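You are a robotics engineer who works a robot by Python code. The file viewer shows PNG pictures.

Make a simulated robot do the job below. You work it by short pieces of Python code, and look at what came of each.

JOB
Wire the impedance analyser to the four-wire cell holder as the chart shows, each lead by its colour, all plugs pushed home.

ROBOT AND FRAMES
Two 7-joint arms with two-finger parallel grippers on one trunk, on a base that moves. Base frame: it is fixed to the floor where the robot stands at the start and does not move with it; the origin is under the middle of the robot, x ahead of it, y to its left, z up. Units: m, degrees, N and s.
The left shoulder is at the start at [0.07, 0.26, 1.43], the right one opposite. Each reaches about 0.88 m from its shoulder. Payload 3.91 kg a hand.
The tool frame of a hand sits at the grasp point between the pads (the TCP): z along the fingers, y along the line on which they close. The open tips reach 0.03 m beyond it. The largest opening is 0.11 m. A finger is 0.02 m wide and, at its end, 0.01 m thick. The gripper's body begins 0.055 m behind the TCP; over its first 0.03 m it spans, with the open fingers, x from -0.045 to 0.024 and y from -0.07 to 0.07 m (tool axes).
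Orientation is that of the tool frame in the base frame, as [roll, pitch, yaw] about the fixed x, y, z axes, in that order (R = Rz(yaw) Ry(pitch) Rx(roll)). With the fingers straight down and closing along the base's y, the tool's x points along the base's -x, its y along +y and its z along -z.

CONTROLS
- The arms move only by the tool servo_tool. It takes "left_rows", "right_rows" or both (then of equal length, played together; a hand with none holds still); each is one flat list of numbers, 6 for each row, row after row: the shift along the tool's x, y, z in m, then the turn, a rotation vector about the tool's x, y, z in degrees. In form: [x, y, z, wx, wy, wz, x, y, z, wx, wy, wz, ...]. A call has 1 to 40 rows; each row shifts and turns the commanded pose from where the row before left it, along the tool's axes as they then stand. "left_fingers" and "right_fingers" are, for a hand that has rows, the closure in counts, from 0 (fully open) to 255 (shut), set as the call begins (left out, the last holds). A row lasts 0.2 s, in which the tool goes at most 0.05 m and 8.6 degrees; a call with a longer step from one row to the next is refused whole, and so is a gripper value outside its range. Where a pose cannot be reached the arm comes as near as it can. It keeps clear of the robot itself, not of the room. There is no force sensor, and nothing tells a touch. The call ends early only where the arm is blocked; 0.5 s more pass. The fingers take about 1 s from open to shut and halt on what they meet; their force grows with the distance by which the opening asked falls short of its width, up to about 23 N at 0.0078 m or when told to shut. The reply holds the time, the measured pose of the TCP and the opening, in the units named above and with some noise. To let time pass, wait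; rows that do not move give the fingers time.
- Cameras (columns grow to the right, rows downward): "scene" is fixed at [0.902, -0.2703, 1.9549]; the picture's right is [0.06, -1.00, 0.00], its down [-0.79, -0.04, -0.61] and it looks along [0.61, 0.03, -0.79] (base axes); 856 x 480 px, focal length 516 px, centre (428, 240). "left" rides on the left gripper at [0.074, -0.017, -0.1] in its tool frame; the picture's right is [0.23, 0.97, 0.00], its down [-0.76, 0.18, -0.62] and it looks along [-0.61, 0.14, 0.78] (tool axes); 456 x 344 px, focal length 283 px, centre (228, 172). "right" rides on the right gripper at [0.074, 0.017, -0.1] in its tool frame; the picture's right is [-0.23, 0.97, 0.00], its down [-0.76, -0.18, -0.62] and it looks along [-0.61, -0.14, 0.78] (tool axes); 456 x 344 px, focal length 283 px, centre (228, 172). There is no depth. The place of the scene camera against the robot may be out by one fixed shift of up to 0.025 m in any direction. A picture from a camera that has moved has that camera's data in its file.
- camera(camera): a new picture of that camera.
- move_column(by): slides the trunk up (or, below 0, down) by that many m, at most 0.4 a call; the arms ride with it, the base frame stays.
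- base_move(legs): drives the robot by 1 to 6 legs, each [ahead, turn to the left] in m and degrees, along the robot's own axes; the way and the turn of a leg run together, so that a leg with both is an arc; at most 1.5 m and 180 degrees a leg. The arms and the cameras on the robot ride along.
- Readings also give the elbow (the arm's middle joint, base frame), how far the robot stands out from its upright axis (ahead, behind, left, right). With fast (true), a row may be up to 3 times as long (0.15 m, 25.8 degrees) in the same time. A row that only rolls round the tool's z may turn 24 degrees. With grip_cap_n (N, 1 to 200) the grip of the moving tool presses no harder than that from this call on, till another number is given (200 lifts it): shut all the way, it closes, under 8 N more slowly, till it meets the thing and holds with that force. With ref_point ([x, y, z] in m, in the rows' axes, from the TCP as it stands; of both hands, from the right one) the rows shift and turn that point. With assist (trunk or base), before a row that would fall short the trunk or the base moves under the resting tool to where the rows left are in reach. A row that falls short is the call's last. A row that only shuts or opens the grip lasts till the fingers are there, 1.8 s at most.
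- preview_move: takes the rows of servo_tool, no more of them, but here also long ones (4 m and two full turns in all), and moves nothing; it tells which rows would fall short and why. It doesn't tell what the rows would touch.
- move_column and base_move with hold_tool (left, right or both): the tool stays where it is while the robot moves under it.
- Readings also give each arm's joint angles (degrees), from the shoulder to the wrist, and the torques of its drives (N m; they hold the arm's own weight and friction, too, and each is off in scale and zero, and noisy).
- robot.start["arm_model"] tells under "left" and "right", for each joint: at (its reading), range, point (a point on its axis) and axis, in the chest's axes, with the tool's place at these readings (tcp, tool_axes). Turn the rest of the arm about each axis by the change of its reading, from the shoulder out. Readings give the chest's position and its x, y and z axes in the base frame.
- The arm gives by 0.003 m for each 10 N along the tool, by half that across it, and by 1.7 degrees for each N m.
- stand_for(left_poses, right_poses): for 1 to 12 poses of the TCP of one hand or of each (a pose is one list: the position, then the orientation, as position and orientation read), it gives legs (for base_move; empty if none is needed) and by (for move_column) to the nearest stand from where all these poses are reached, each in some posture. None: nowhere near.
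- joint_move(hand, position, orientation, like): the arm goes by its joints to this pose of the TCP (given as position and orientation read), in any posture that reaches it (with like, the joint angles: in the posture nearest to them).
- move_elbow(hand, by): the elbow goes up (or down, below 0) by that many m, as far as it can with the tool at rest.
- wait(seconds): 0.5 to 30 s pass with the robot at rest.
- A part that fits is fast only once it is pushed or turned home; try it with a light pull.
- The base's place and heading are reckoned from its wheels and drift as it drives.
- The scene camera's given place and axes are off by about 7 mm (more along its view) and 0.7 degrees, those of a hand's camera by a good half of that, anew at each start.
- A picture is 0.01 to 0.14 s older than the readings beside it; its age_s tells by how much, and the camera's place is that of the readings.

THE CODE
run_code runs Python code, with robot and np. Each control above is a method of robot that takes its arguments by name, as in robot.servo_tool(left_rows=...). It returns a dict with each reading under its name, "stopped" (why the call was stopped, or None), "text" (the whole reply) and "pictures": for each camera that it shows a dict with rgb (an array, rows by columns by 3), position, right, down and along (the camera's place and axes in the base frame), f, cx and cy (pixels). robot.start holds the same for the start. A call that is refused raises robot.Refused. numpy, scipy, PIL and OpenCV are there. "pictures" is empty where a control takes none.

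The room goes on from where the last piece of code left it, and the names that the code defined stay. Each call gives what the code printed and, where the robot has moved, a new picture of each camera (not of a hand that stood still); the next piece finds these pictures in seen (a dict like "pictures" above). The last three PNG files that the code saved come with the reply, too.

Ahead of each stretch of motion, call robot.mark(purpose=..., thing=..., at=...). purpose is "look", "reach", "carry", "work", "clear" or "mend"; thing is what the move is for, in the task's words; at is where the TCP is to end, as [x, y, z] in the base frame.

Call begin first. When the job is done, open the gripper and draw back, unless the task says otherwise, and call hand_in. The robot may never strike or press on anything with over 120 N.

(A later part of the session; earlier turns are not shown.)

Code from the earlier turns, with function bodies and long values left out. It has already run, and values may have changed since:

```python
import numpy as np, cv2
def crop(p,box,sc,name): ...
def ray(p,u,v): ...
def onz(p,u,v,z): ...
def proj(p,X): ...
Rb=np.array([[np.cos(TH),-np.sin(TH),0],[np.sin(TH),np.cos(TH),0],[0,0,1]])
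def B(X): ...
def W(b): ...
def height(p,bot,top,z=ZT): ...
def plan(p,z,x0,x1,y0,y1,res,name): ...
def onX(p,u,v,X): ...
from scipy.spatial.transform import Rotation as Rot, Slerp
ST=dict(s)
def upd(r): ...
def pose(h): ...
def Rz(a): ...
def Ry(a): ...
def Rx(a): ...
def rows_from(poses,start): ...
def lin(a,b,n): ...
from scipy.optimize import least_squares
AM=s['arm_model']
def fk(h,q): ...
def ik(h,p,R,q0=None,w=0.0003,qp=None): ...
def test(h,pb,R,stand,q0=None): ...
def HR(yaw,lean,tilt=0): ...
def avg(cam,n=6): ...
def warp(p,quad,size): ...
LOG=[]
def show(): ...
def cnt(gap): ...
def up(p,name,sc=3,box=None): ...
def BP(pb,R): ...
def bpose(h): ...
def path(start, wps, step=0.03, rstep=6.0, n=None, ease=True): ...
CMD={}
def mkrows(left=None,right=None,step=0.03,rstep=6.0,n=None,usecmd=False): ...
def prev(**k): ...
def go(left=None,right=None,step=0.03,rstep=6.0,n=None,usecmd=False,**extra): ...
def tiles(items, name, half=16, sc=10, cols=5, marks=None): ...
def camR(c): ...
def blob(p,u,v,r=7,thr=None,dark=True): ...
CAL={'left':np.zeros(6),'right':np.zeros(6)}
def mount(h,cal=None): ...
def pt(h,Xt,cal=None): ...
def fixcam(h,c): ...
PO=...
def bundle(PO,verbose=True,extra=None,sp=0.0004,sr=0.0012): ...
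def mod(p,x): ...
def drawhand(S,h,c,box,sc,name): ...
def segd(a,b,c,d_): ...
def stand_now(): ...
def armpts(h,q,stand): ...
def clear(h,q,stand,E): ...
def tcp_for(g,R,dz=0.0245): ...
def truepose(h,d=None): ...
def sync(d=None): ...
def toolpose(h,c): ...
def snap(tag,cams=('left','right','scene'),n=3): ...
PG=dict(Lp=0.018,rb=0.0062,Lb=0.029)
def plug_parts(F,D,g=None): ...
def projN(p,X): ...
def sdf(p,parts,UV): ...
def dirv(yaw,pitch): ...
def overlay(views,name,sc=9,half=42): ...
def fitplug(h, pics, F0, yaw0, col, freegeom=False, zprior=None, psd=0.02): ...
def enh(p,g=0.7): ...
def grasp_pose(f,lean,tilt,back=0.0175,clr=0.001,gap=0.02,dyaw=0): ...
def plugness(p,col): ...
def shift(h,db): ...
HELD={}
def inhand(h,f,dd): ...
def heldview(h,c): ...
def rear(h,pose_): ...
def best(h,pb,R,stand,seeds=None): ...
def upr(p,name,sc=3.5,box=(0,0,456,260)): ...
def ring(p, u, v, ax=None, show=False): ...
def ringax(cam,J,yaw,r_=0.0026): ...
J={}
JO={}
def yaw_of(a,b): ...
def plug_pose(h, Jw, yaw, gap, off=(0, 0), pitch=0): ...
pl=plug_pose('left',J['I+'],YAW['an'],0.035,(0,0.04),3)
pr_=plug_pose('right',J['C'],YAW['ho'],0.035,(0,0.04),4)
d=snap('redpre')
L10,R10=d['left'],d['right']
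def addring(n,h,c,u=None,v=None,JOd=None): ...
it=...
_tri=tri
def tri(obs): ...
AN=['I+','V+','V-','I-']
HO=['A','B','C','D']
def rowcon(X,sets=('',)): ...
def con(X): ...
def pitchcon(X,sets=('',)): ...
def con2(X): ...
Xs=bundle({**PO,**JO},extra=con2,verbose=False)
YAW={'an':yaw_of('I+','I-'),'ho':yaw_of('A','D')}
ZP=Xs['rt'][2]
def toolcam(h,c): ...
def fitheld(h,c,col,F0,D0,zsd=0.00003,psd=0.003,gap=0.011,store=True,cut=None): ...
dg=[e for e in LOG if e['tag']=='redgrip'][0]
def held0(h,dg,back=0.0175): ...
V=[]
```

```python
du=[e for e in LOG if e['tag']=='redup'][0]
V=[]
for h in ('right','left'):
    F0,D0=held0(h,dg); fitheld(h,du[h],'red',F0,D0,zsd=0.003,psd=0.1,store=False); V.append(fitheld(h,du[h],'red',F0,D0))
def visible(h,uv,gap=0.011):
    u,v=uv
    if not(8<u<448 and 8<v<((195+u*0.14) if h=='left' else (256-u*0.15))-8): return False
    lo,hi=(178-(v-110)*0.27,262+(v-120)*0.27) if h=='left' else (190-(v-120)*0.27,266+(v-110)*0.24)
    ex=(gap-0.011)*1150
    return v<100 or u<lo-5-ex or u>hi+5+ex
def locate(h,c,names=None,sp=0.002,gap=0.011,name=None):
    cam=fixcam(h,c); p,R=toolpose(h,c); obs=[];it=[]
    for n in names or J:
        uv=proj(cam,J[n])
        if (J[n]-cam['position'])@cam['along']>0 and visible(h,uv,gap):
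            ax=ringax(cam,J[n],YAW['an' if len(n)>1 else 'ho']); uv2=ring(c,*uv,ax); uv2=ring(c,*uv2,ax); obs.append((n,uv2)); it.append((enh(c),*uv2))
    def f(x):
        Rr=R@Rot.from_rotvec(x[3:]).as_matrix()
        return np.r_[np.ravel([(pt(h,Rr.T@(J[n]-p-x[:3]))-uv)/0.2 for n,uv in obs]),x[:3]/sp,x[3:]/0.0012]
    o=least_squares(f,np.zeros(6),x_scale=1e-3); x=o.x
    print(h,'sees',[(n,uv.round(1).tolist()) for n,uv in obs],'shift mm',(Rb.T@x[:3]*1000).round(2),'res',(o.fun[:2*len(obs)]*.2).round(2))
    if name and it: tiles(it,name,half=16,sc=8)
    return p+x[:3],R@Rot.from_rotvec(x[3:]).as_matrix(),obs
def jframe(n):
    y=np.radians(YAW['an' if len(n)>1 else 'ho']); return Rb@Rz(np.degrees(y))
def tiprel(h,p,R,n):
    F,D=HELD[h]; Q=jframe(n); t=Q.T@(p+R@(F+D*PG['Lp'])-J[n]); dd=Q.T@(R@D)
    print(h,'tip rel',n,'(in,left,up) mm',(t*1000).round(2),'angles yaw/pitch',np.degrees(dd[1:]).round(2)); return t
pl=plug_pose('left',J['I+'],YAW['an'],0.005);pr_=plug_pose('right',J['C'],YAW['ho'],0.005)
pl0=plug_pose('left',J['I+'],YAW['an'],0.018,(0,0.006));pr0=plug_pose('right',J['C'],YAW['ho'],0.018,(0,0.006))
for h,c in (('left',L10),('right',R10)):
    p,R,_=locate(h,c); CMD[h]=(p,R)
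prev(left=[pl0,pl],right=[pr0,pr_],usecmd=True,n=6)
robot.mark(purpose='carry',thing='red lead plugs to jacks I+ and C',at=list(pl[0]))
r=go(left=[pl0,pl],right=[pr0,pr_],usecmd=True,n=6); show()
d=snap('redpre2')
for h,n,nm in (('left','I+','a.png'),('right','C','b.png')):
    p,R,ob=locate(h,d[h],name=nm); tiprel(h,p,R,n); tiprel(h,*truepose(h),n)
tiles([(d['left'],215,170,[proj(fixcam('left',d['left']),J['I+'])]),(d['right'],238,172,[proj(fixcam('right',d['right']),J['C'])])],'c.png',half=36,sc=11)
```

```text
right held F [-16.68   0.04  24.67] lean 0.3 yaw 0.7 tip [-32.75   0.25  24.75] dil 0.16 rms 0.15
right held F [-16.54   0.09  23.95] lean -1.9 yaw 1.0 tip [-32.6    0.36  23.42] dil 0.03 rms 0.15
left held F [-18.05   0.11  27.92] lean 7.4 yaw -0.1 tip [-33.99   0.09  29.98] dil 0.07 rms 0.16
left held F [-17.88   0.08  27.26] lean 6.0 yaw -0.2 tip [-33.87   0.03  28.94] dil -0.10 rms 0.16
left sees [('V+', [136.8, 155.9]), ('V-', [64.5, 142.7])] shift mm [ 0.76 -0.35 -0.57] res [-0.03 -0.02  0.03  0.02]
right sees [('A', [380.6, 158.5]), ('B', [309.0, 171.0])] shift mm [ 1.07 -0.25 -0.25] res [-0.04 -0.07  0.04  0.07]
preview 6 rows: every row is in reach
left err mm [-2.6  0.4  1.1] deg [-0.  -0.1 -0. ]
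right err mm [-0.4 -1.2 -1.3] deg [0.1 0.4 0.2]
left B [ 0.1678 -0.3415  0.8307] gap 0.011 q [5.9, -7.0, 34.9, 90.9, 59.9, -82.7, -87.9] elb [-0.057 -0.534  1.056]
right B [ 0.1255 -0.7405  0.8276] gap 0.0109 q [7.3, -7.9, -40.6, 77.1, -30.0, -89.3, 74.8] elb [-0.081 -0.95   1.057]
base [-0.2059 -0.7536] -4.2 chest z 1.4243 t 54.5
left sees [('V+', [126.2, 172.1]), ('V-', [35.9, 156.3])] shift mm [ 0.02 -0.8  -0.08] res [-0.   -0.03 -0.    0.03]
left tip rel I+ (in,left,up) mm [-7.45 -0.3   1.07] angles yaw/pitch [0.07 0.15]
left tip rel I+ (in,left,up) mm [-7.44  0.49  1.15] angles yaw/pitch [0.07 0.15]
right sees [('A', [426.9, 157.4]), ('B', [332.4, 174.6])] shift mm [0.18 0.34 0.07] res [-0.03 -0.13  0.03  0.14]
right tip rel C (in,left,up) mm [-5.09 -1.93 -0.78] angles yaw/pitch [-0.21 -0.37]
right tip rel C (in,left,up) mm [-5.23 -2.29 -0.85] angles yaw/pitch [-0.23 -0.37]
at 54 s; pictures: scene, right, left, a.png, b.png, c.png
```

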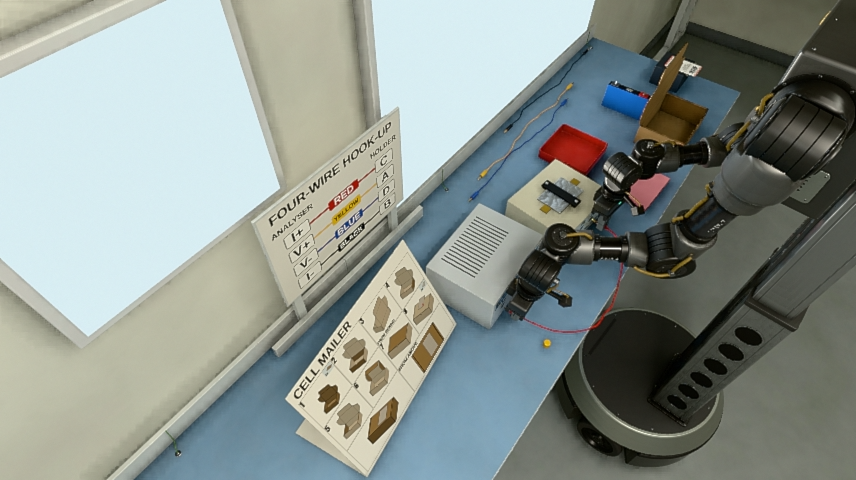

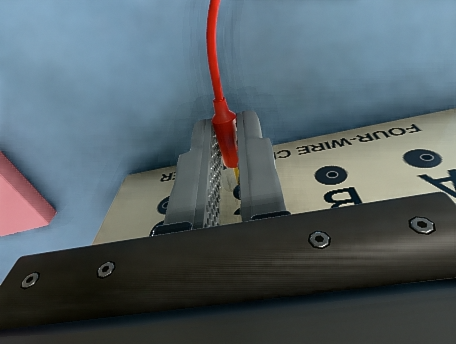

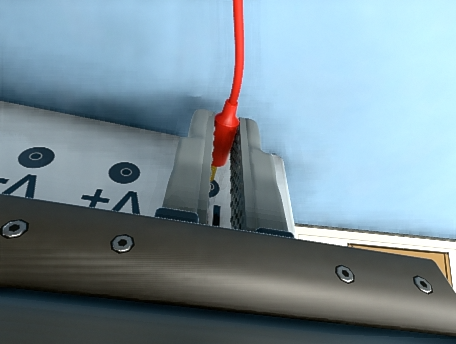

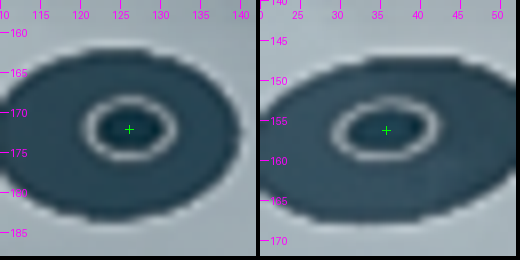

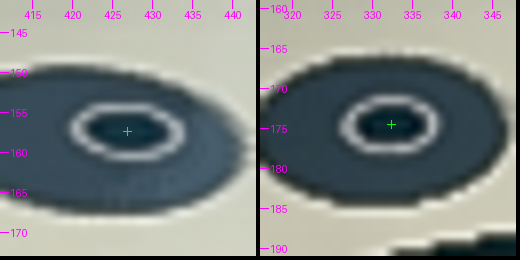

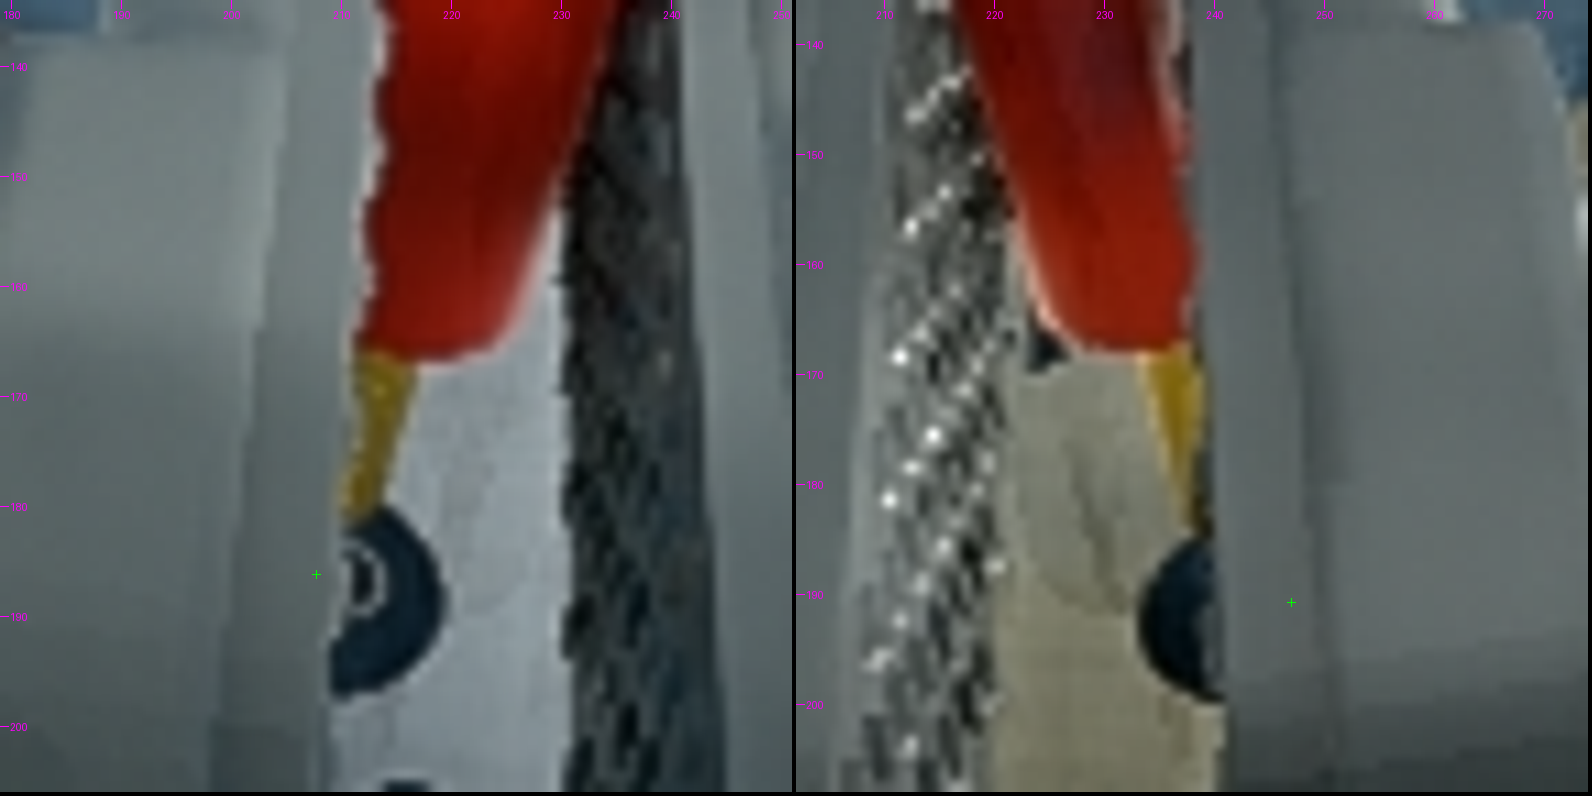

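```python
CUR={}
def meas(tag,tg,pic=True,gap=0.011):
    d=snap(tag,cams=tuple(tg)); it=[]; out={}
    for h,n in tg.items():
        p,R,ob=locate(h,d[h],names=AN if len(n)>1 else HO,gap=gap); CUR[h]=(p,R); out[h]=tiprel(h,p,R,n)
        it.append((enh(d[h],0.6),215 if h=='left' else 238,170,[pt(h,R.T@(J[n]-p)),pt(h,HELD[h][0]+HELD[h][1]*PG['Lp'])]))
        print('   torques',ST[h+'_joint torques'],'gap',ST[h+'_finger_gap'])
    if pic: tiles(it,'c.png',half=36,sc=11)
    return out
def nudge(mv,n=1,**extra):
    # mv: hand -> (jack, [in,left,up] m)
    kw={}
    for h,(jn,v) in mv.items():
        w=jframe(jn)@np.array(v); R=CUR[h][1]; kw[h+'_rows']=[float(x) for x in list(R.T@w/n)+[0,0,0]]*n
        CMD[h]=(CMD[h][0]+w,CMD[h][1])
    return upd(robot.servo_tool(**kw,**extra))
t={}
for h,n in (('left','I+'),('right','C')):
    p,R,ob=locate(h,d[h]); CUR[h]=(p,R); t[h]=tiprel(h,p,R,n)
robot.mark(purpose='work',thing='red lead plugs into jacks I+ and C',at=list(plug_pose('left',J['I+'],YAW['an'],-0.016)[0]))
nudge({'left':('I+',np.array([-0.002,0,0])-t['left']),'right':('C',np.array([-0.002,0,0])-t['right'])},n=2)
t=meas('red3',{'left':'I+','right':'C'})
```

```text
left sees [('V+', [126.2, 172.1]), ('V-', [35.9, 156.3])] shift mm [ 0.02 -0.8  -0.08] res [-0.   -0.03 -0.    0.03]
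left tip rel I+ (in,left,up) mm [-7.45 -0.3   1.07] angles yaw/pitch [0.07 0.15]
right sees [('A', [426.9, 157.4]), ('B', [332.4, 174.6])] shift mm [0.18 0.34 0.07] res [-0.03 -0.13  0.03  0.14]
right tip rel C (in,left,up) mm [-5.09 -1.93 -0.78] angles yaw/pitch [-0.21 -0.37]
left sees [('V+', [123.9, 166.9]), ('V-', [30.6, 150.2])] shift mm [-1.04  0.23  1.06] res [ 0.04 -0.06 -0.04  0.06]
left tip rel I+ (in,left,up) mm [-1.64  0.45 -0.53] angles yaw/pitch [0.04 0.03]
   torques [10.02, 3.92, -3.8, 7.98, 0.07, 0.24, -0.16] gap 0.011
right sees [('A', [426.7, 157.4]), ('B', [332.2, 174.6])] shift mm [-0.21  0.73  0.27] res [-0.02 -0.13  0.02  0.14]
right tip rel C (in,left,up) mm [-5.05 -1.8  -0.79] angles yaw/pitch [-0.2  -0.37]
   torques [12.06, -12.61, 1.21, 5.71, 0.03, -0.26, 0.11] gap 0.0109
at 55 s; pictures: scene, left, c.png
```

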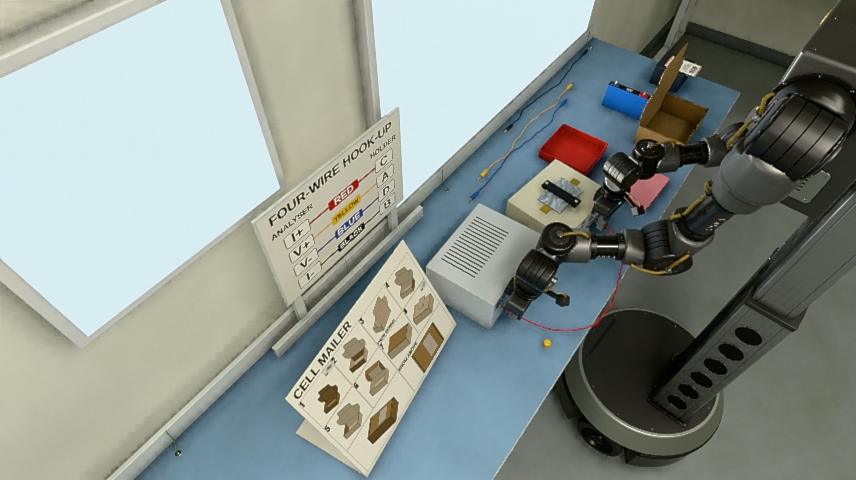

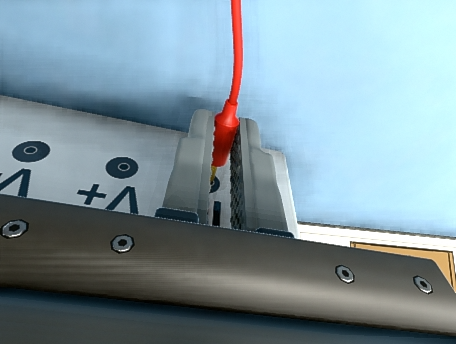

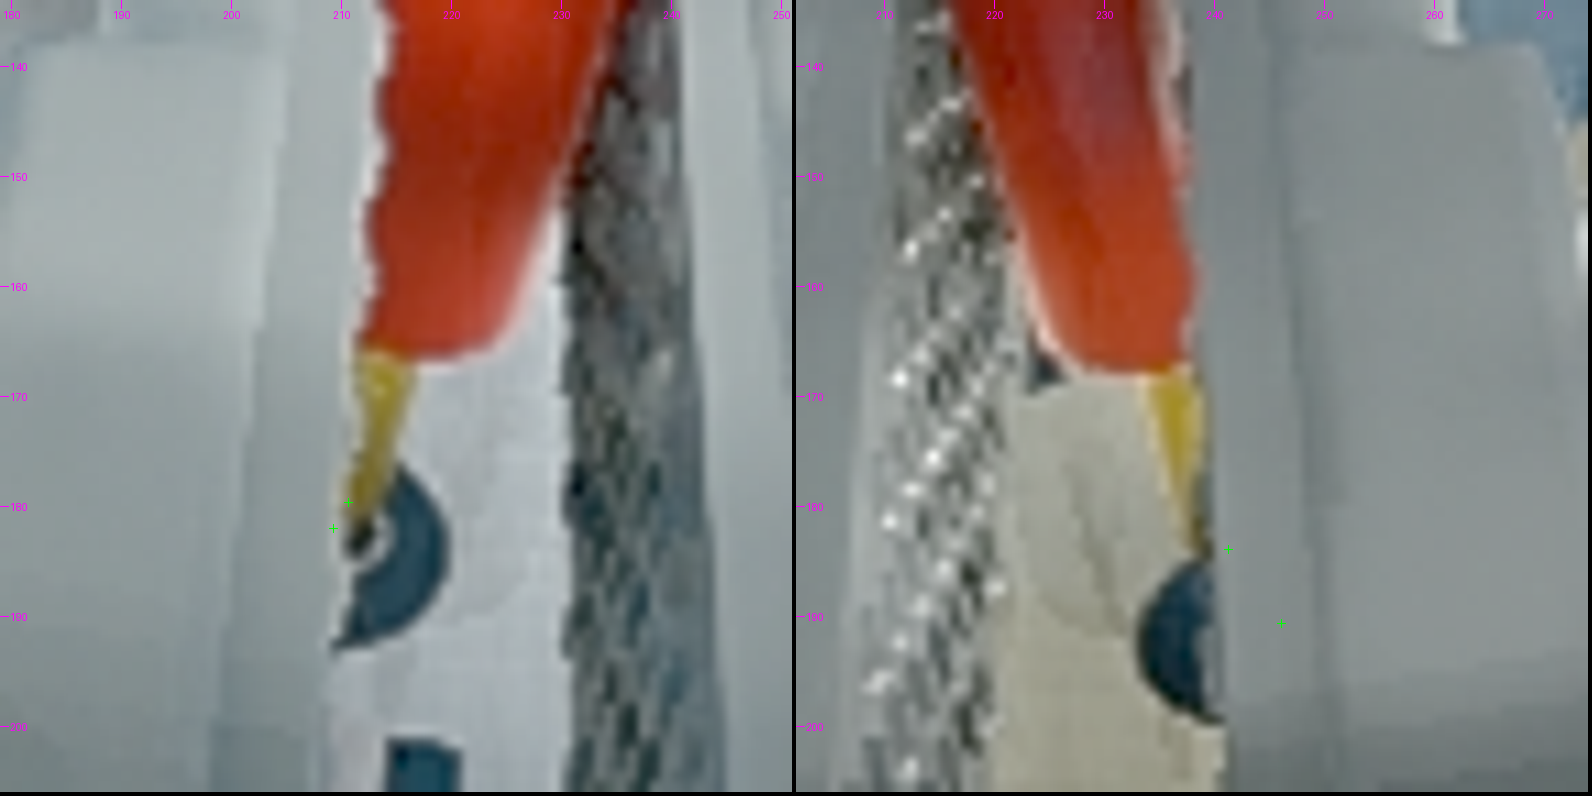

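```python
for e in LOG[-5:]: print(e['tag'],e['st']['right_joint angles'],e['st']['right_joint torques'],B(e['st']['right_position']),e['st']['chest position'])
print(ST['text'])
sc_=avg('scene',4); up(sc_,'a.png',7,(520,130,740,300))
```

```text
drive2 [-7.6, 8.0, -38.7, 124.7, -32.5, -105.8, 74.9] [5.8, -4.01, 1.15, 6.05, 0.3, 0.05, 0.16] [-0.4076 -0.8327  0.9549] [1.4424, -0.978, 1.4257]
plugstand [-7.6, 8.0, -38.7, 124.7, -32.5, -105.7, 74.9] [4.54, -4.01, 1.38, 5.94, 0.31, -0.03, 0.15] [ 0.0689 -0.8584  0.9547] [1.6846, -0.9907, 1.4268]
redpre [4.1, -5.5, -46.5, 88.6, -30.3, -94.5, 79.4] [9.39, -12.55, 1.21, 6.07, 0.15, -0.27, 0.08] [ 0.0967 -0.7322  0.8612] [1.6841, -0.9902, 1.4243]
redpre2 [7.3, -7.9, -40.6, 77.1, -30.0, -89.3, 74.8] [13.13, -12.1, 1.18, 5.35, 0.16, -0.09, 0.15] [ 0.1255 -0.7405  0.8276] [1.6842, -0.9903, 1.4243]
red3 [7.4, -7.9, -40.7, 76.9, -30.0, -89.2, 74.8] [12.06, -12.61, 1.21, 5.71, 0.03, -0.26, 0.11] [ 0.1259 -0.7408  0.8274] [1.6844, -0.9902, 1.4248]
clock: 55.2
left_position: [1.5575, -0.4423, 0.8276]
left_orientation: [-180.0, 6.0, -121.6]
left_finger_gap: 0.011
left_joint angles: [7.5, -7.2, 36.0, 89.3, 60.1, -81.6, -89.1]
left_joint torques: [10.02, 3.92, -3.8, 7.98, 0.07, 0.24, -0.16]
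left_elbow: [1.5936, -0.7343, 1.0548]
right_position: [1.8599, -0.7072, 0.8274]
right_orientation: [-179.9, -2.3, -132.0]
right_finger_gap: 0.0109
right_joint angles: [7.4, -7.9, -40.7, 76.9, -30.0, -89.2, 74.8]
right_joint torques: [12.06, -12.61, 1.21, 5.71, 0.03, -0.26, 0.11]
right_elbow: [1.917, -0.9956, 1.0572]
left joints allow a turn about the tool's z of: [270.0, -70.0]
right joints allow a turn about the tool's z of: [50.0, 0.0]
trunk travel left (down, up): [-0.936, 0.004]
robot x, y, heading: [1.6839, -0.9888, 51.6]
stands out: [0.39, 0.284, 0.499, 0.324]
chest position: [1.6844, -0.9902, 1.4248]
chest axes: [[0.6222, 0.7828, -0.0003], [-0.7828, 0.6222, -0.0001], [0.0001, 0.0003, 1.0]]
at 55 s; pictures: a.png
```

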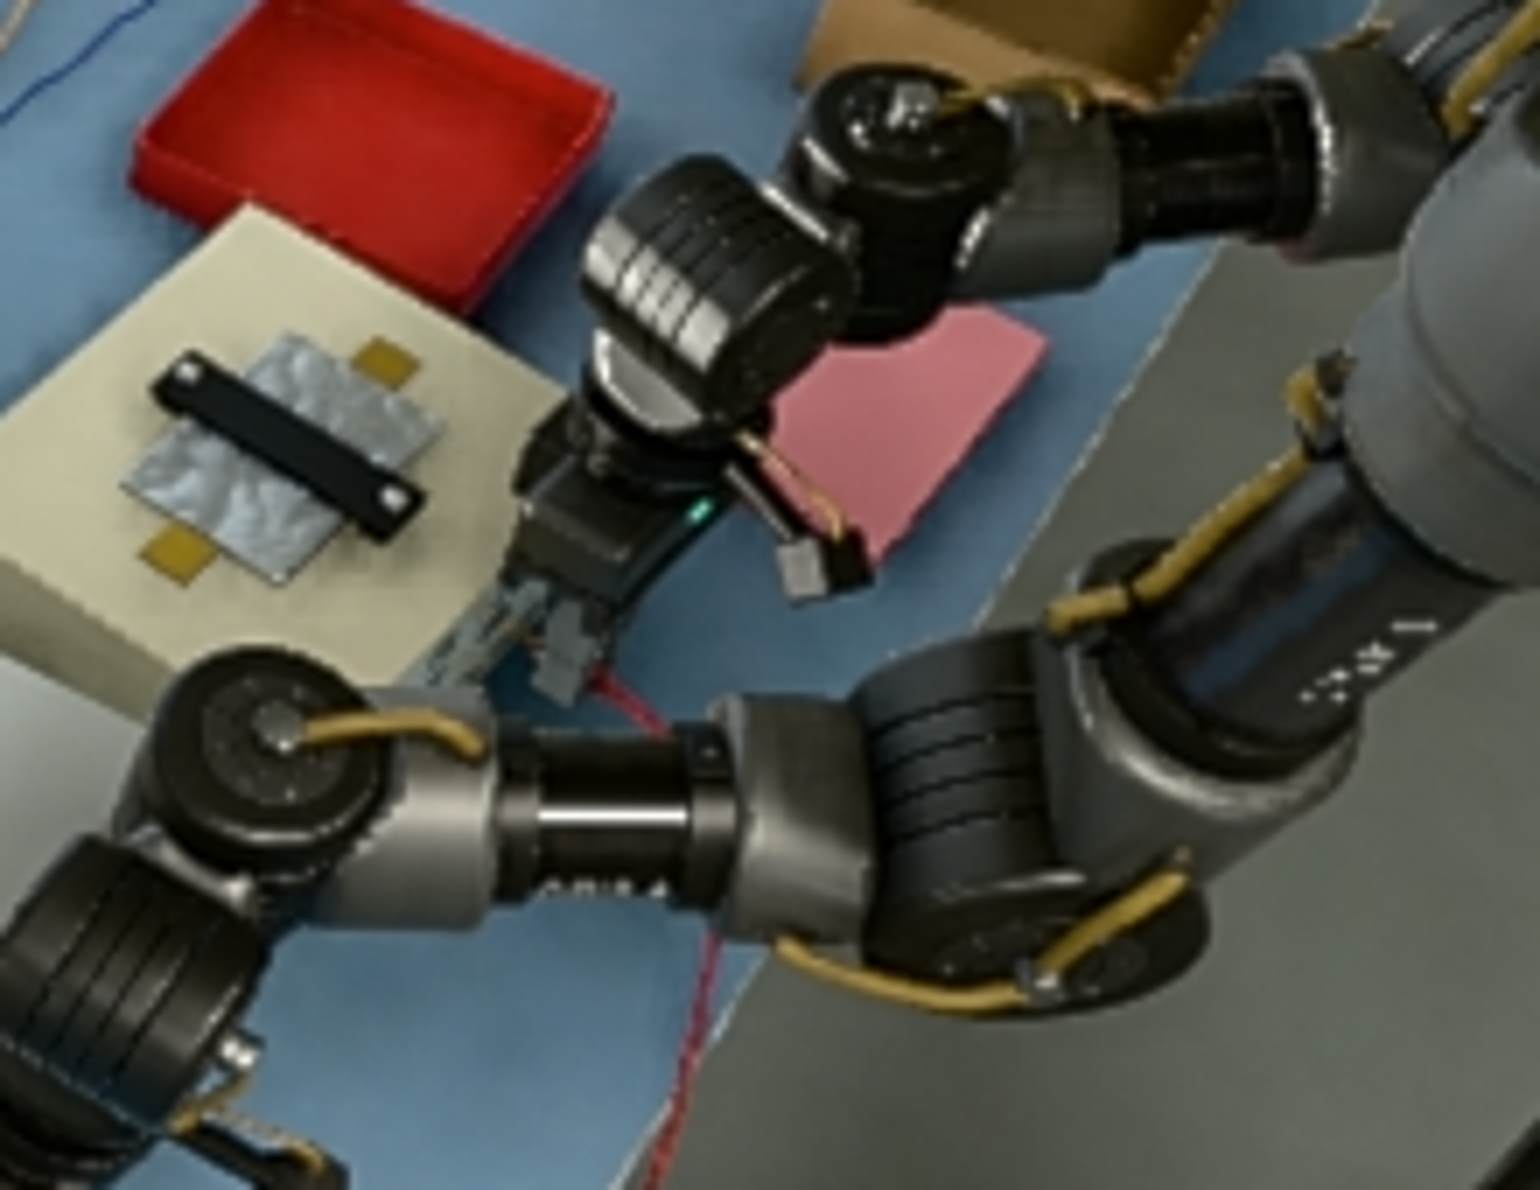

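```python
def pv(h,jn,v,n=4):
    w=jframe(jn)@np.array(v); R=CUR[h][1]; print(h,v,robot.preview_move(**{h+'_rows':[float(x) for x in list(R.T@w/n)+[0,0,0]]*n})['text'])
pv('right','C',[0,0,0]);pv('right','C',[0.024,0.002,0.001]);pv('right','C',[0,0.02,0]);pv('right','C',[0,0.1,0],10);pv('right','C',[0,-0.04,0]);pv('right','C',[0.04,0,0]);pv('right','C',[-0.04,0,0]);pv('left','I+',[0.02,0,0])
print(armpts('right',ST['right_joint angles'],(0,0,0,0)).round(3))
```

```text
right [0, 0, 0] every row is in reach
right [0.024, 0.002, 0.001] right hand would fall short: row 1, 2, 3, 4 (row 1: the arm would meet the robot's body; short by 0.006 m and 0.0 degrees; another posture of the arm reaches the last pose; with assist the robot looks for a place from which the rows are in reach)
right [0, 0.02, 0] right hand would fall short: row 1, 2, 3, 4 (row 1: the arm would meet the robot's body; short by 0.005 m and 0.0 degrees; another posture of the arm reaches the last pose; with assist the robot looks for a place from which the rows are in reach)
right [0, 0.1, 0] right hand would fall short: row 1, 2, 3, 4, 5, 6, 7, 8, 9, 10 (row 1: the arm would meet the robot's body; short by 0.01 m and 0.0 degrees; the last pose is in reach with the trunk moved by -0.2 m; with assist the robot looks for a place from which the rows are in reach)
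right [0, -0.04, 0] every row is in reach
right [0.04, 0, 0] right hand would fall short: row 1, 2, 3, 4 (row 1: the arm would meet the robot's body; short by 0.01 m and 0.0 degrees; another posture of the arm reaches the last pose; with assist the robot looks for a place from which the rows are in reach)
right [-0.04, 0, 0] every row is in reach
left [0.02, 0, 0] every row is in reach
[[ 0.07  -0.188  0.   ]
 [ 0.07  -0.26   0.   ]
 [ 0.084 -0.245 -0.111]
 [ 0.141 -0.188 -0.366]
 [ 0.314 -0.035 -0.406]
 [ 0.339  0.038 -0.408]
 [ 0.336  0.038 -0.463]]
at 55 s; pictures: scene
```

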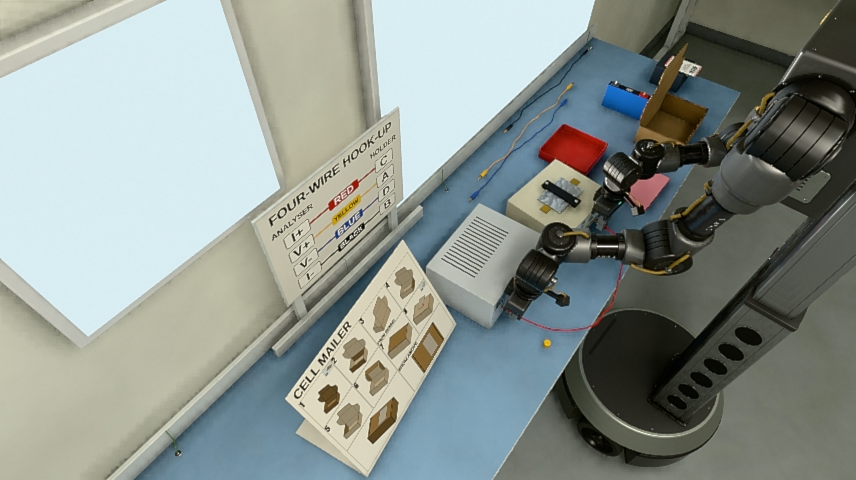

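```python
robot.mark(purpose='work',thing='red lead plug into analyser jack I+',at=list(plug_pose('left',J['I+'],YAW['an'],-0.016)[0]))
nudge({'left':('I+',np.array([0.008,-0.0004,0.0005]))},n=3)
t=meas('red4',{'left':'I+'})
def nullscan(h,p,R,stand,q0,idx=4,vals=range(-80,81,10)):
    x,y,a,cz=stand; c=np.array([x,y,cz]); A=Rz(a); rg=np.array(AM[h]['range']); out=[]
    for v in vals:
        def f(q):
            t_,Q,_=fk(h,q); return np.r_[(t_-A.T@(p-c))*10,Rot.from_matrix((A.T@R).T@Q).as_rotvec()*2,0.01*(q[idx]-v)]
        q=np.array(q0,float); q[6]-=(v-q[4])*(1 if idx==4 else 0); q[idx]=v
        o=least_squares(f,np.clip(q,rg[:,0]+1.1,rg[:,1]-1.1),bounds=(rg[:,0]+1,rg[:,1]-1))
        if o.cost<1e-6: out.append(o.x); print('  ',o.x.round(),'elb',armpts(h,o.x,stand)[3].round(3))
    return out
p,R=plug_pose('right',J['C'],YAW['ho'],-0.016)
nullscan('right',B(p),Rb.T@R,stand_now(),ST['right_joint angles']);
```

```text
left sees [('V+', [124.8, 156.9]), ('V-', [29.1, 139.4])] shift mm [ 0.51 -0.59 -0.09] res [-0.01 -0.02  0.    0.02]
left tip rel I+ (in,left,up) mm [5.55 0.08 0.33] angles yaw/pitch [-0.11 -0.07]
   torques [12.16, 4.6, -3.63, 7.74, -0.26, 0.34, -0.21] gap 0.011
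   [ 21.  -8. -45.  65. -70. -78. 118.] elb [ 0.002 -0.957  1.085]
   [ 16.  -9. -40.  68. -60. -84. 103.] elb [-0.026 -0.952  1.074]
   [ 13.  -9. -38.  71. -50. -87.  92.] elb [-0.043 -0.95   1.069]
   [ 11.  -9. -38.  73. -40. -88.  82.] elb [-0.056 -0.949  1.065]
   [  9.  -9. -39.  75. -30. -89.  73.] elb [-0.065 -0.948  1.063]
   [  8.  -9. -41.  76. -20. -89.  65.] elb [-0.073 -0.947  1.061]
   [  8.  -9. -42.  77. -10. -89.  56.] elb [-0.078 -0.946  1.06 ]
   [  7.  -9. -44.  77.  -0. -89.  48.] elb [-0.081 -0.943  1.06 ]
   [  7.  -9. -46.  77.  10. -89.  40.] elb [-0.083 -0.939  1.061]
   [  7. -10. -47.  76.  20. -89.  31.] elb [-0.084 -0.934  1.062]
   [  7. -11. -48.  75.  30. -89.  23.] elb [-0.084 -0.927  1.063]
   [  7. -13. -49.  73.  40. -88.  14.] elb [-0.083 -0.918  1.066]
   [  7. -15. -49.  71.  50. -87.   4.] elb [-0.081 -0.905  1.07 ]
   [  7. -18. -47.  68.  60. -84.  -7.] elb [-0.08  -0.888  1.076]
at 56 s; pictures: scene, left, c.png
```

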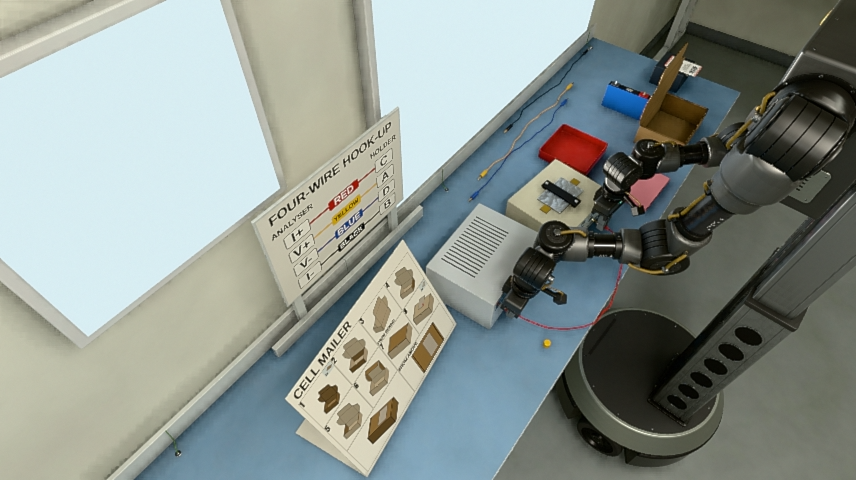

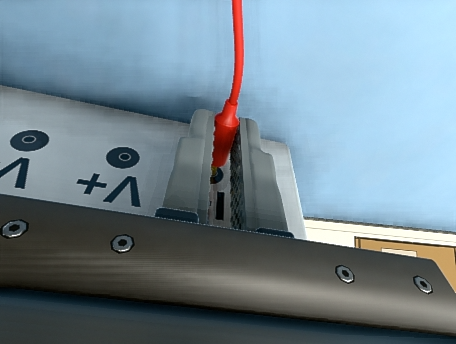

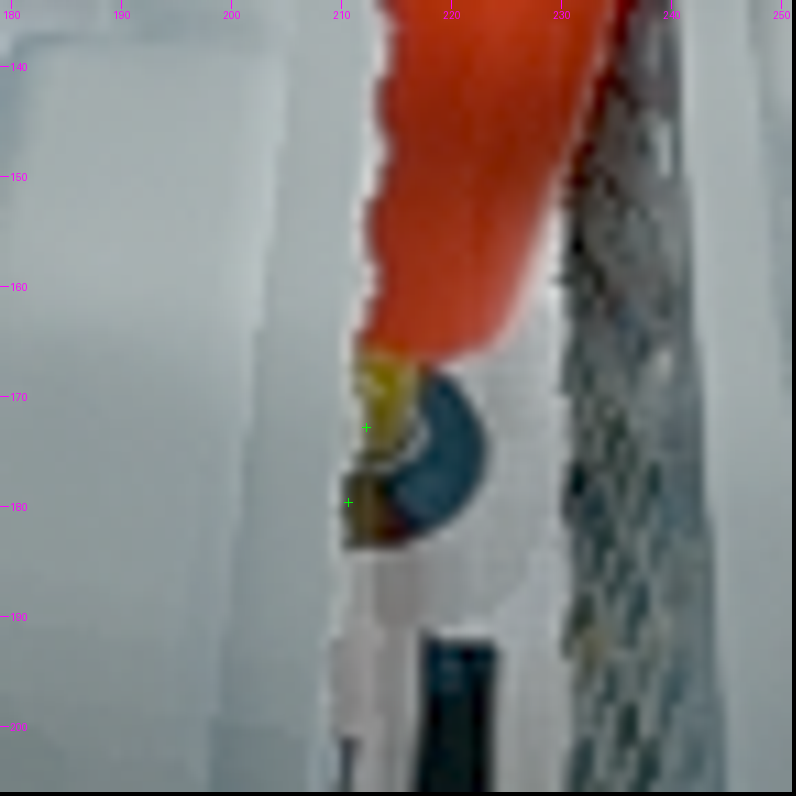

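```python
nudge({'left':('I+',np.array([0.012,0,0]))},n=4)
t=meas('red5',{'left':'I+'})
```

```text
left sees [('V+', [124.6, 145.1]), ('V-', [24.8, 126.2])] shift mm [-0.05 -0.5   0.38] res [ 0.   -0.01 -0.01  0.01]
left tip rel I+ (in,left,up) mm [14.09  0.02  0.39] angles yaw/pitch [ 0.12 -0.18]
   torques [15.86, 2.67, -4.84, 8.43, -0.87, 0.39, -0.19] gap 0.011
at 58 s; pictures: scene, left, c.png
```

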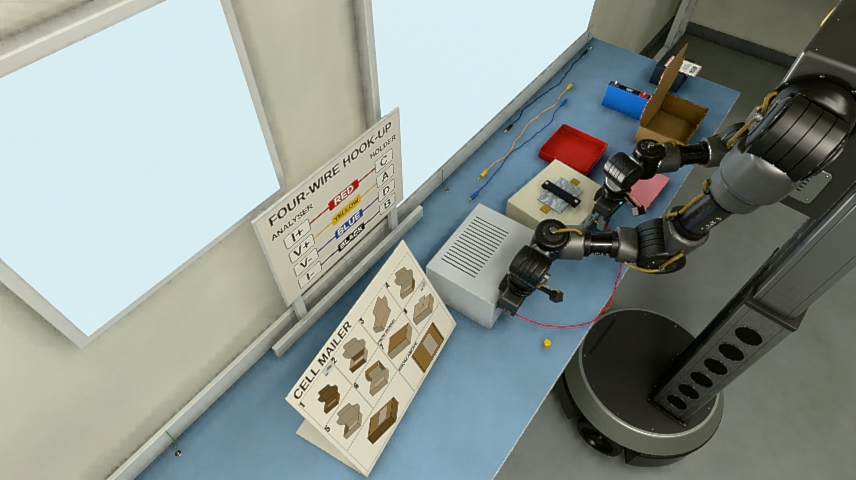

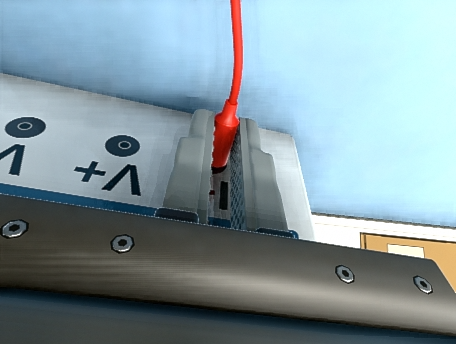

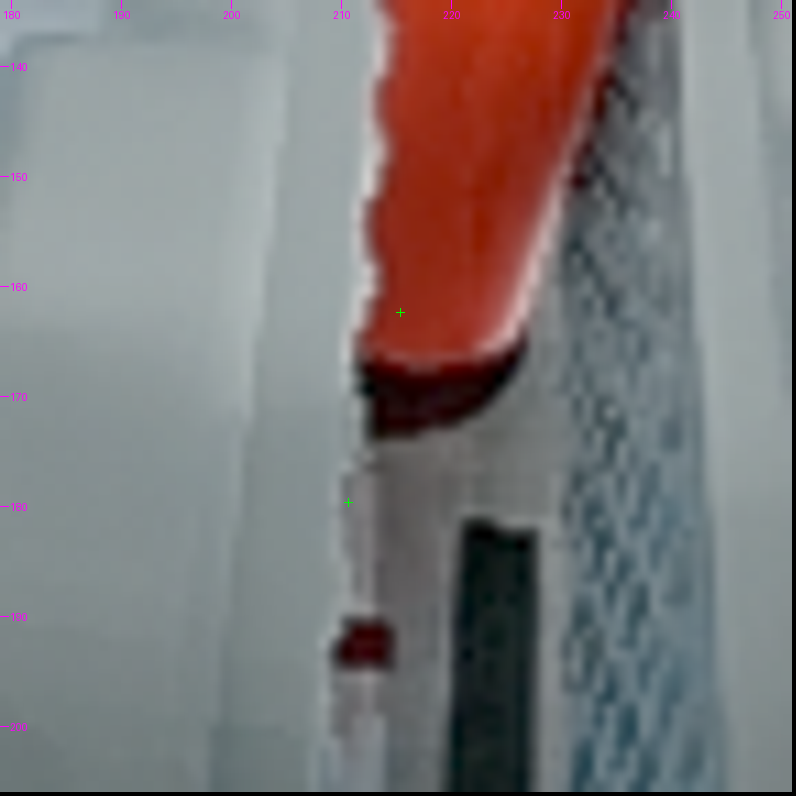

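```python
nudge({'left':('I+',np.array([0.003,0,0]))},n=2)
t=meas('red6',{'left':'I+'})
```

```text
left sees [('V+', [124.6, 142.7]), ('V-', [23.8, 123.4])] shift mm [-0.27 -0.19 -0.57] res [-0.01  0.04  0.01 -0.04]
left tip rel I+ (in,left,up) mm [15.67  0.07  0.46] angles yaw/pitch [ 0.24 -0.24]
   torques [17.28, 2.92, -5.88, 8.37, -1.15, 0.15, -0.16] gap 0.011
at 58 s; pictures: scene, c.png
```

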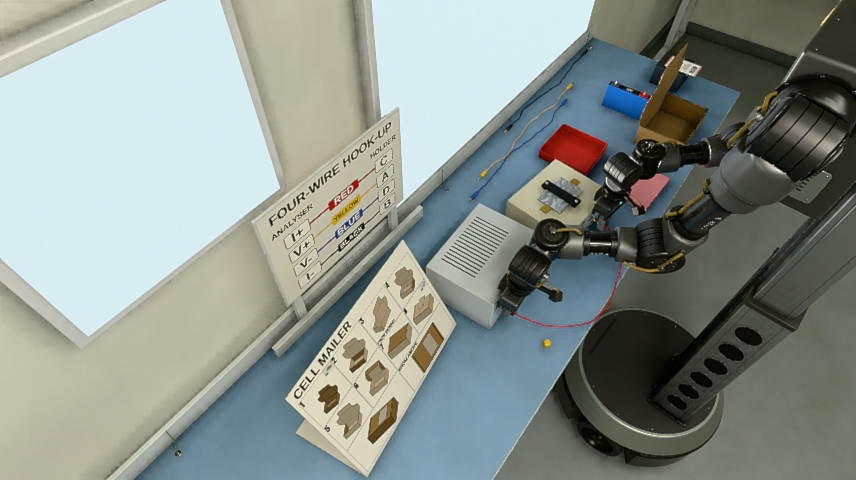

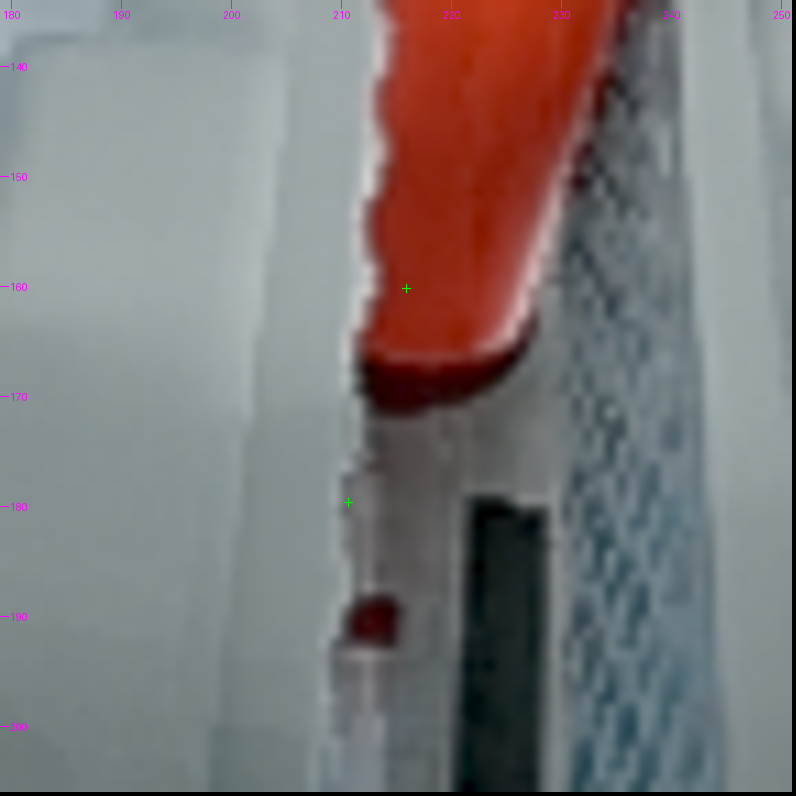

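```python
nudge({'left':('I+',np.array([0.0025,0,0]))},n=2)
t=meas('red7',{'left':'I+'})
```

```text
left sees [('V+', [124.5, 142.6]), ('V-', [23.7, 123.3])] shift mm [ 0.01 -0.43 -0.26] res [-0.02  0.05  0.01 -0.05]
left tip rel I+ (in,left,up) mm [15.87  0.03  0.14] angles yaw/pitch [ 0.22 -0.5 ]
   torques [20.71, 3.45, -7.37, 9.71, -1.72, 0.29, -0.17] gap 0.011
at 59 s; pictures: scene, c.png
```

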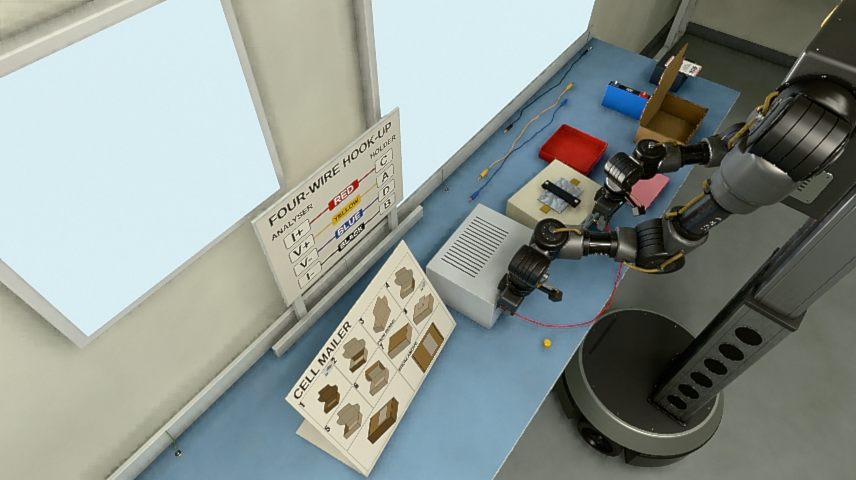

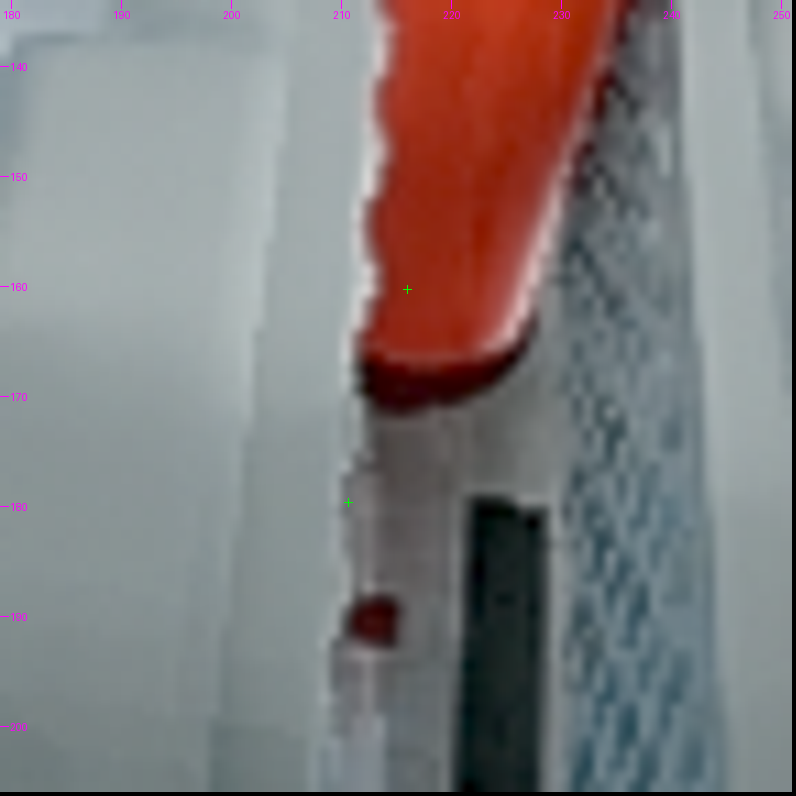

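```python
nudge({'left':('I+',np.array([-0.0083,0,0]))},n=3)
t=meas('red8',{'left':'I+'})
```

```text
left sees [('V+', [124.3, 143.1]), ('V-', [23.5, 123.9])] shift mm [-0.29  0.16 -0.2 ] res [ 0.01 -0.06 -0.01  0.05]
left tip rel I+ (in,left,up) mm [15.84  0.06  0.19] angles yaw/pitch [ 0.08 -0.2 ]
   torques [13.02, 2.82, -4.06, 7.85, -0.28, -0.02, -0.28] gap 0.011
at 60 s; pictures: scene, c.png
```

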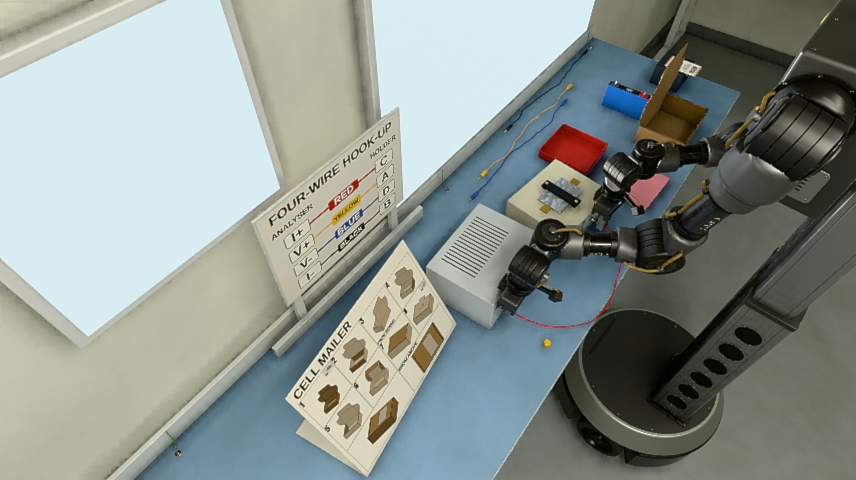

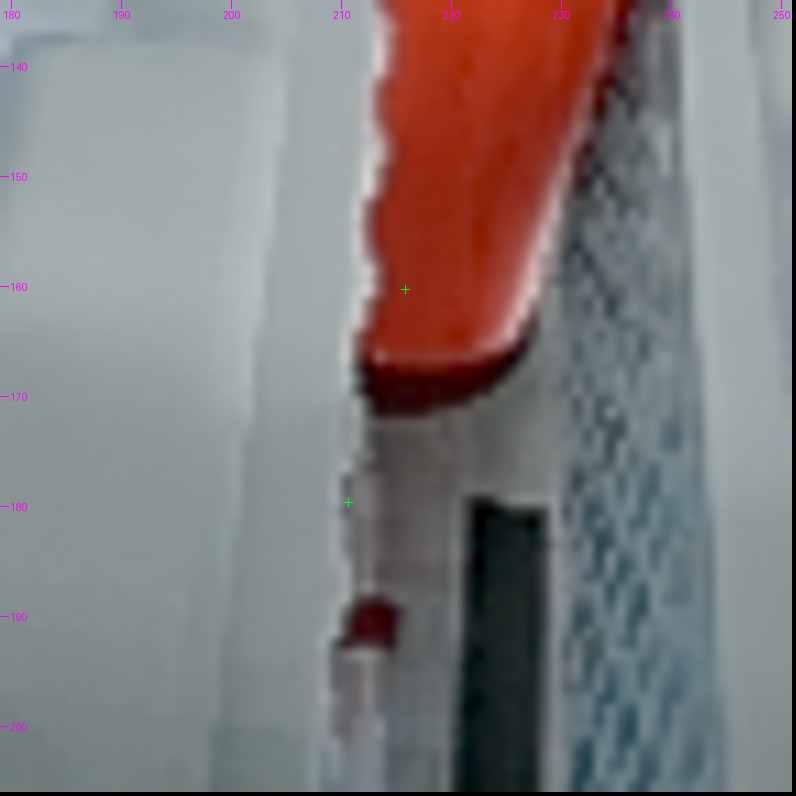

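```python
nudge({'left':('I+',np.array([-0.0025,0,0]))},n=1)
t=meas('red9',{'left':'I+'},pic=False)
```

```text
left sees [('V+', [124.3, 143.3]), ('V-', [23.6, 124.4])] shift mm [ 0.07 -0.16 -0.39] res [-0.   -0.01  0.    0.01]
left tip rel I+ (in,left,up) mm [16.   -0.07 -0.06] angles yaw/pitch [-0.1   0.03]
   torques [8.97, 1.77, -2.5, 7.39, 0.24, -0.08, -0.24] gap 0.011
at 60 s; pictures: scene
```

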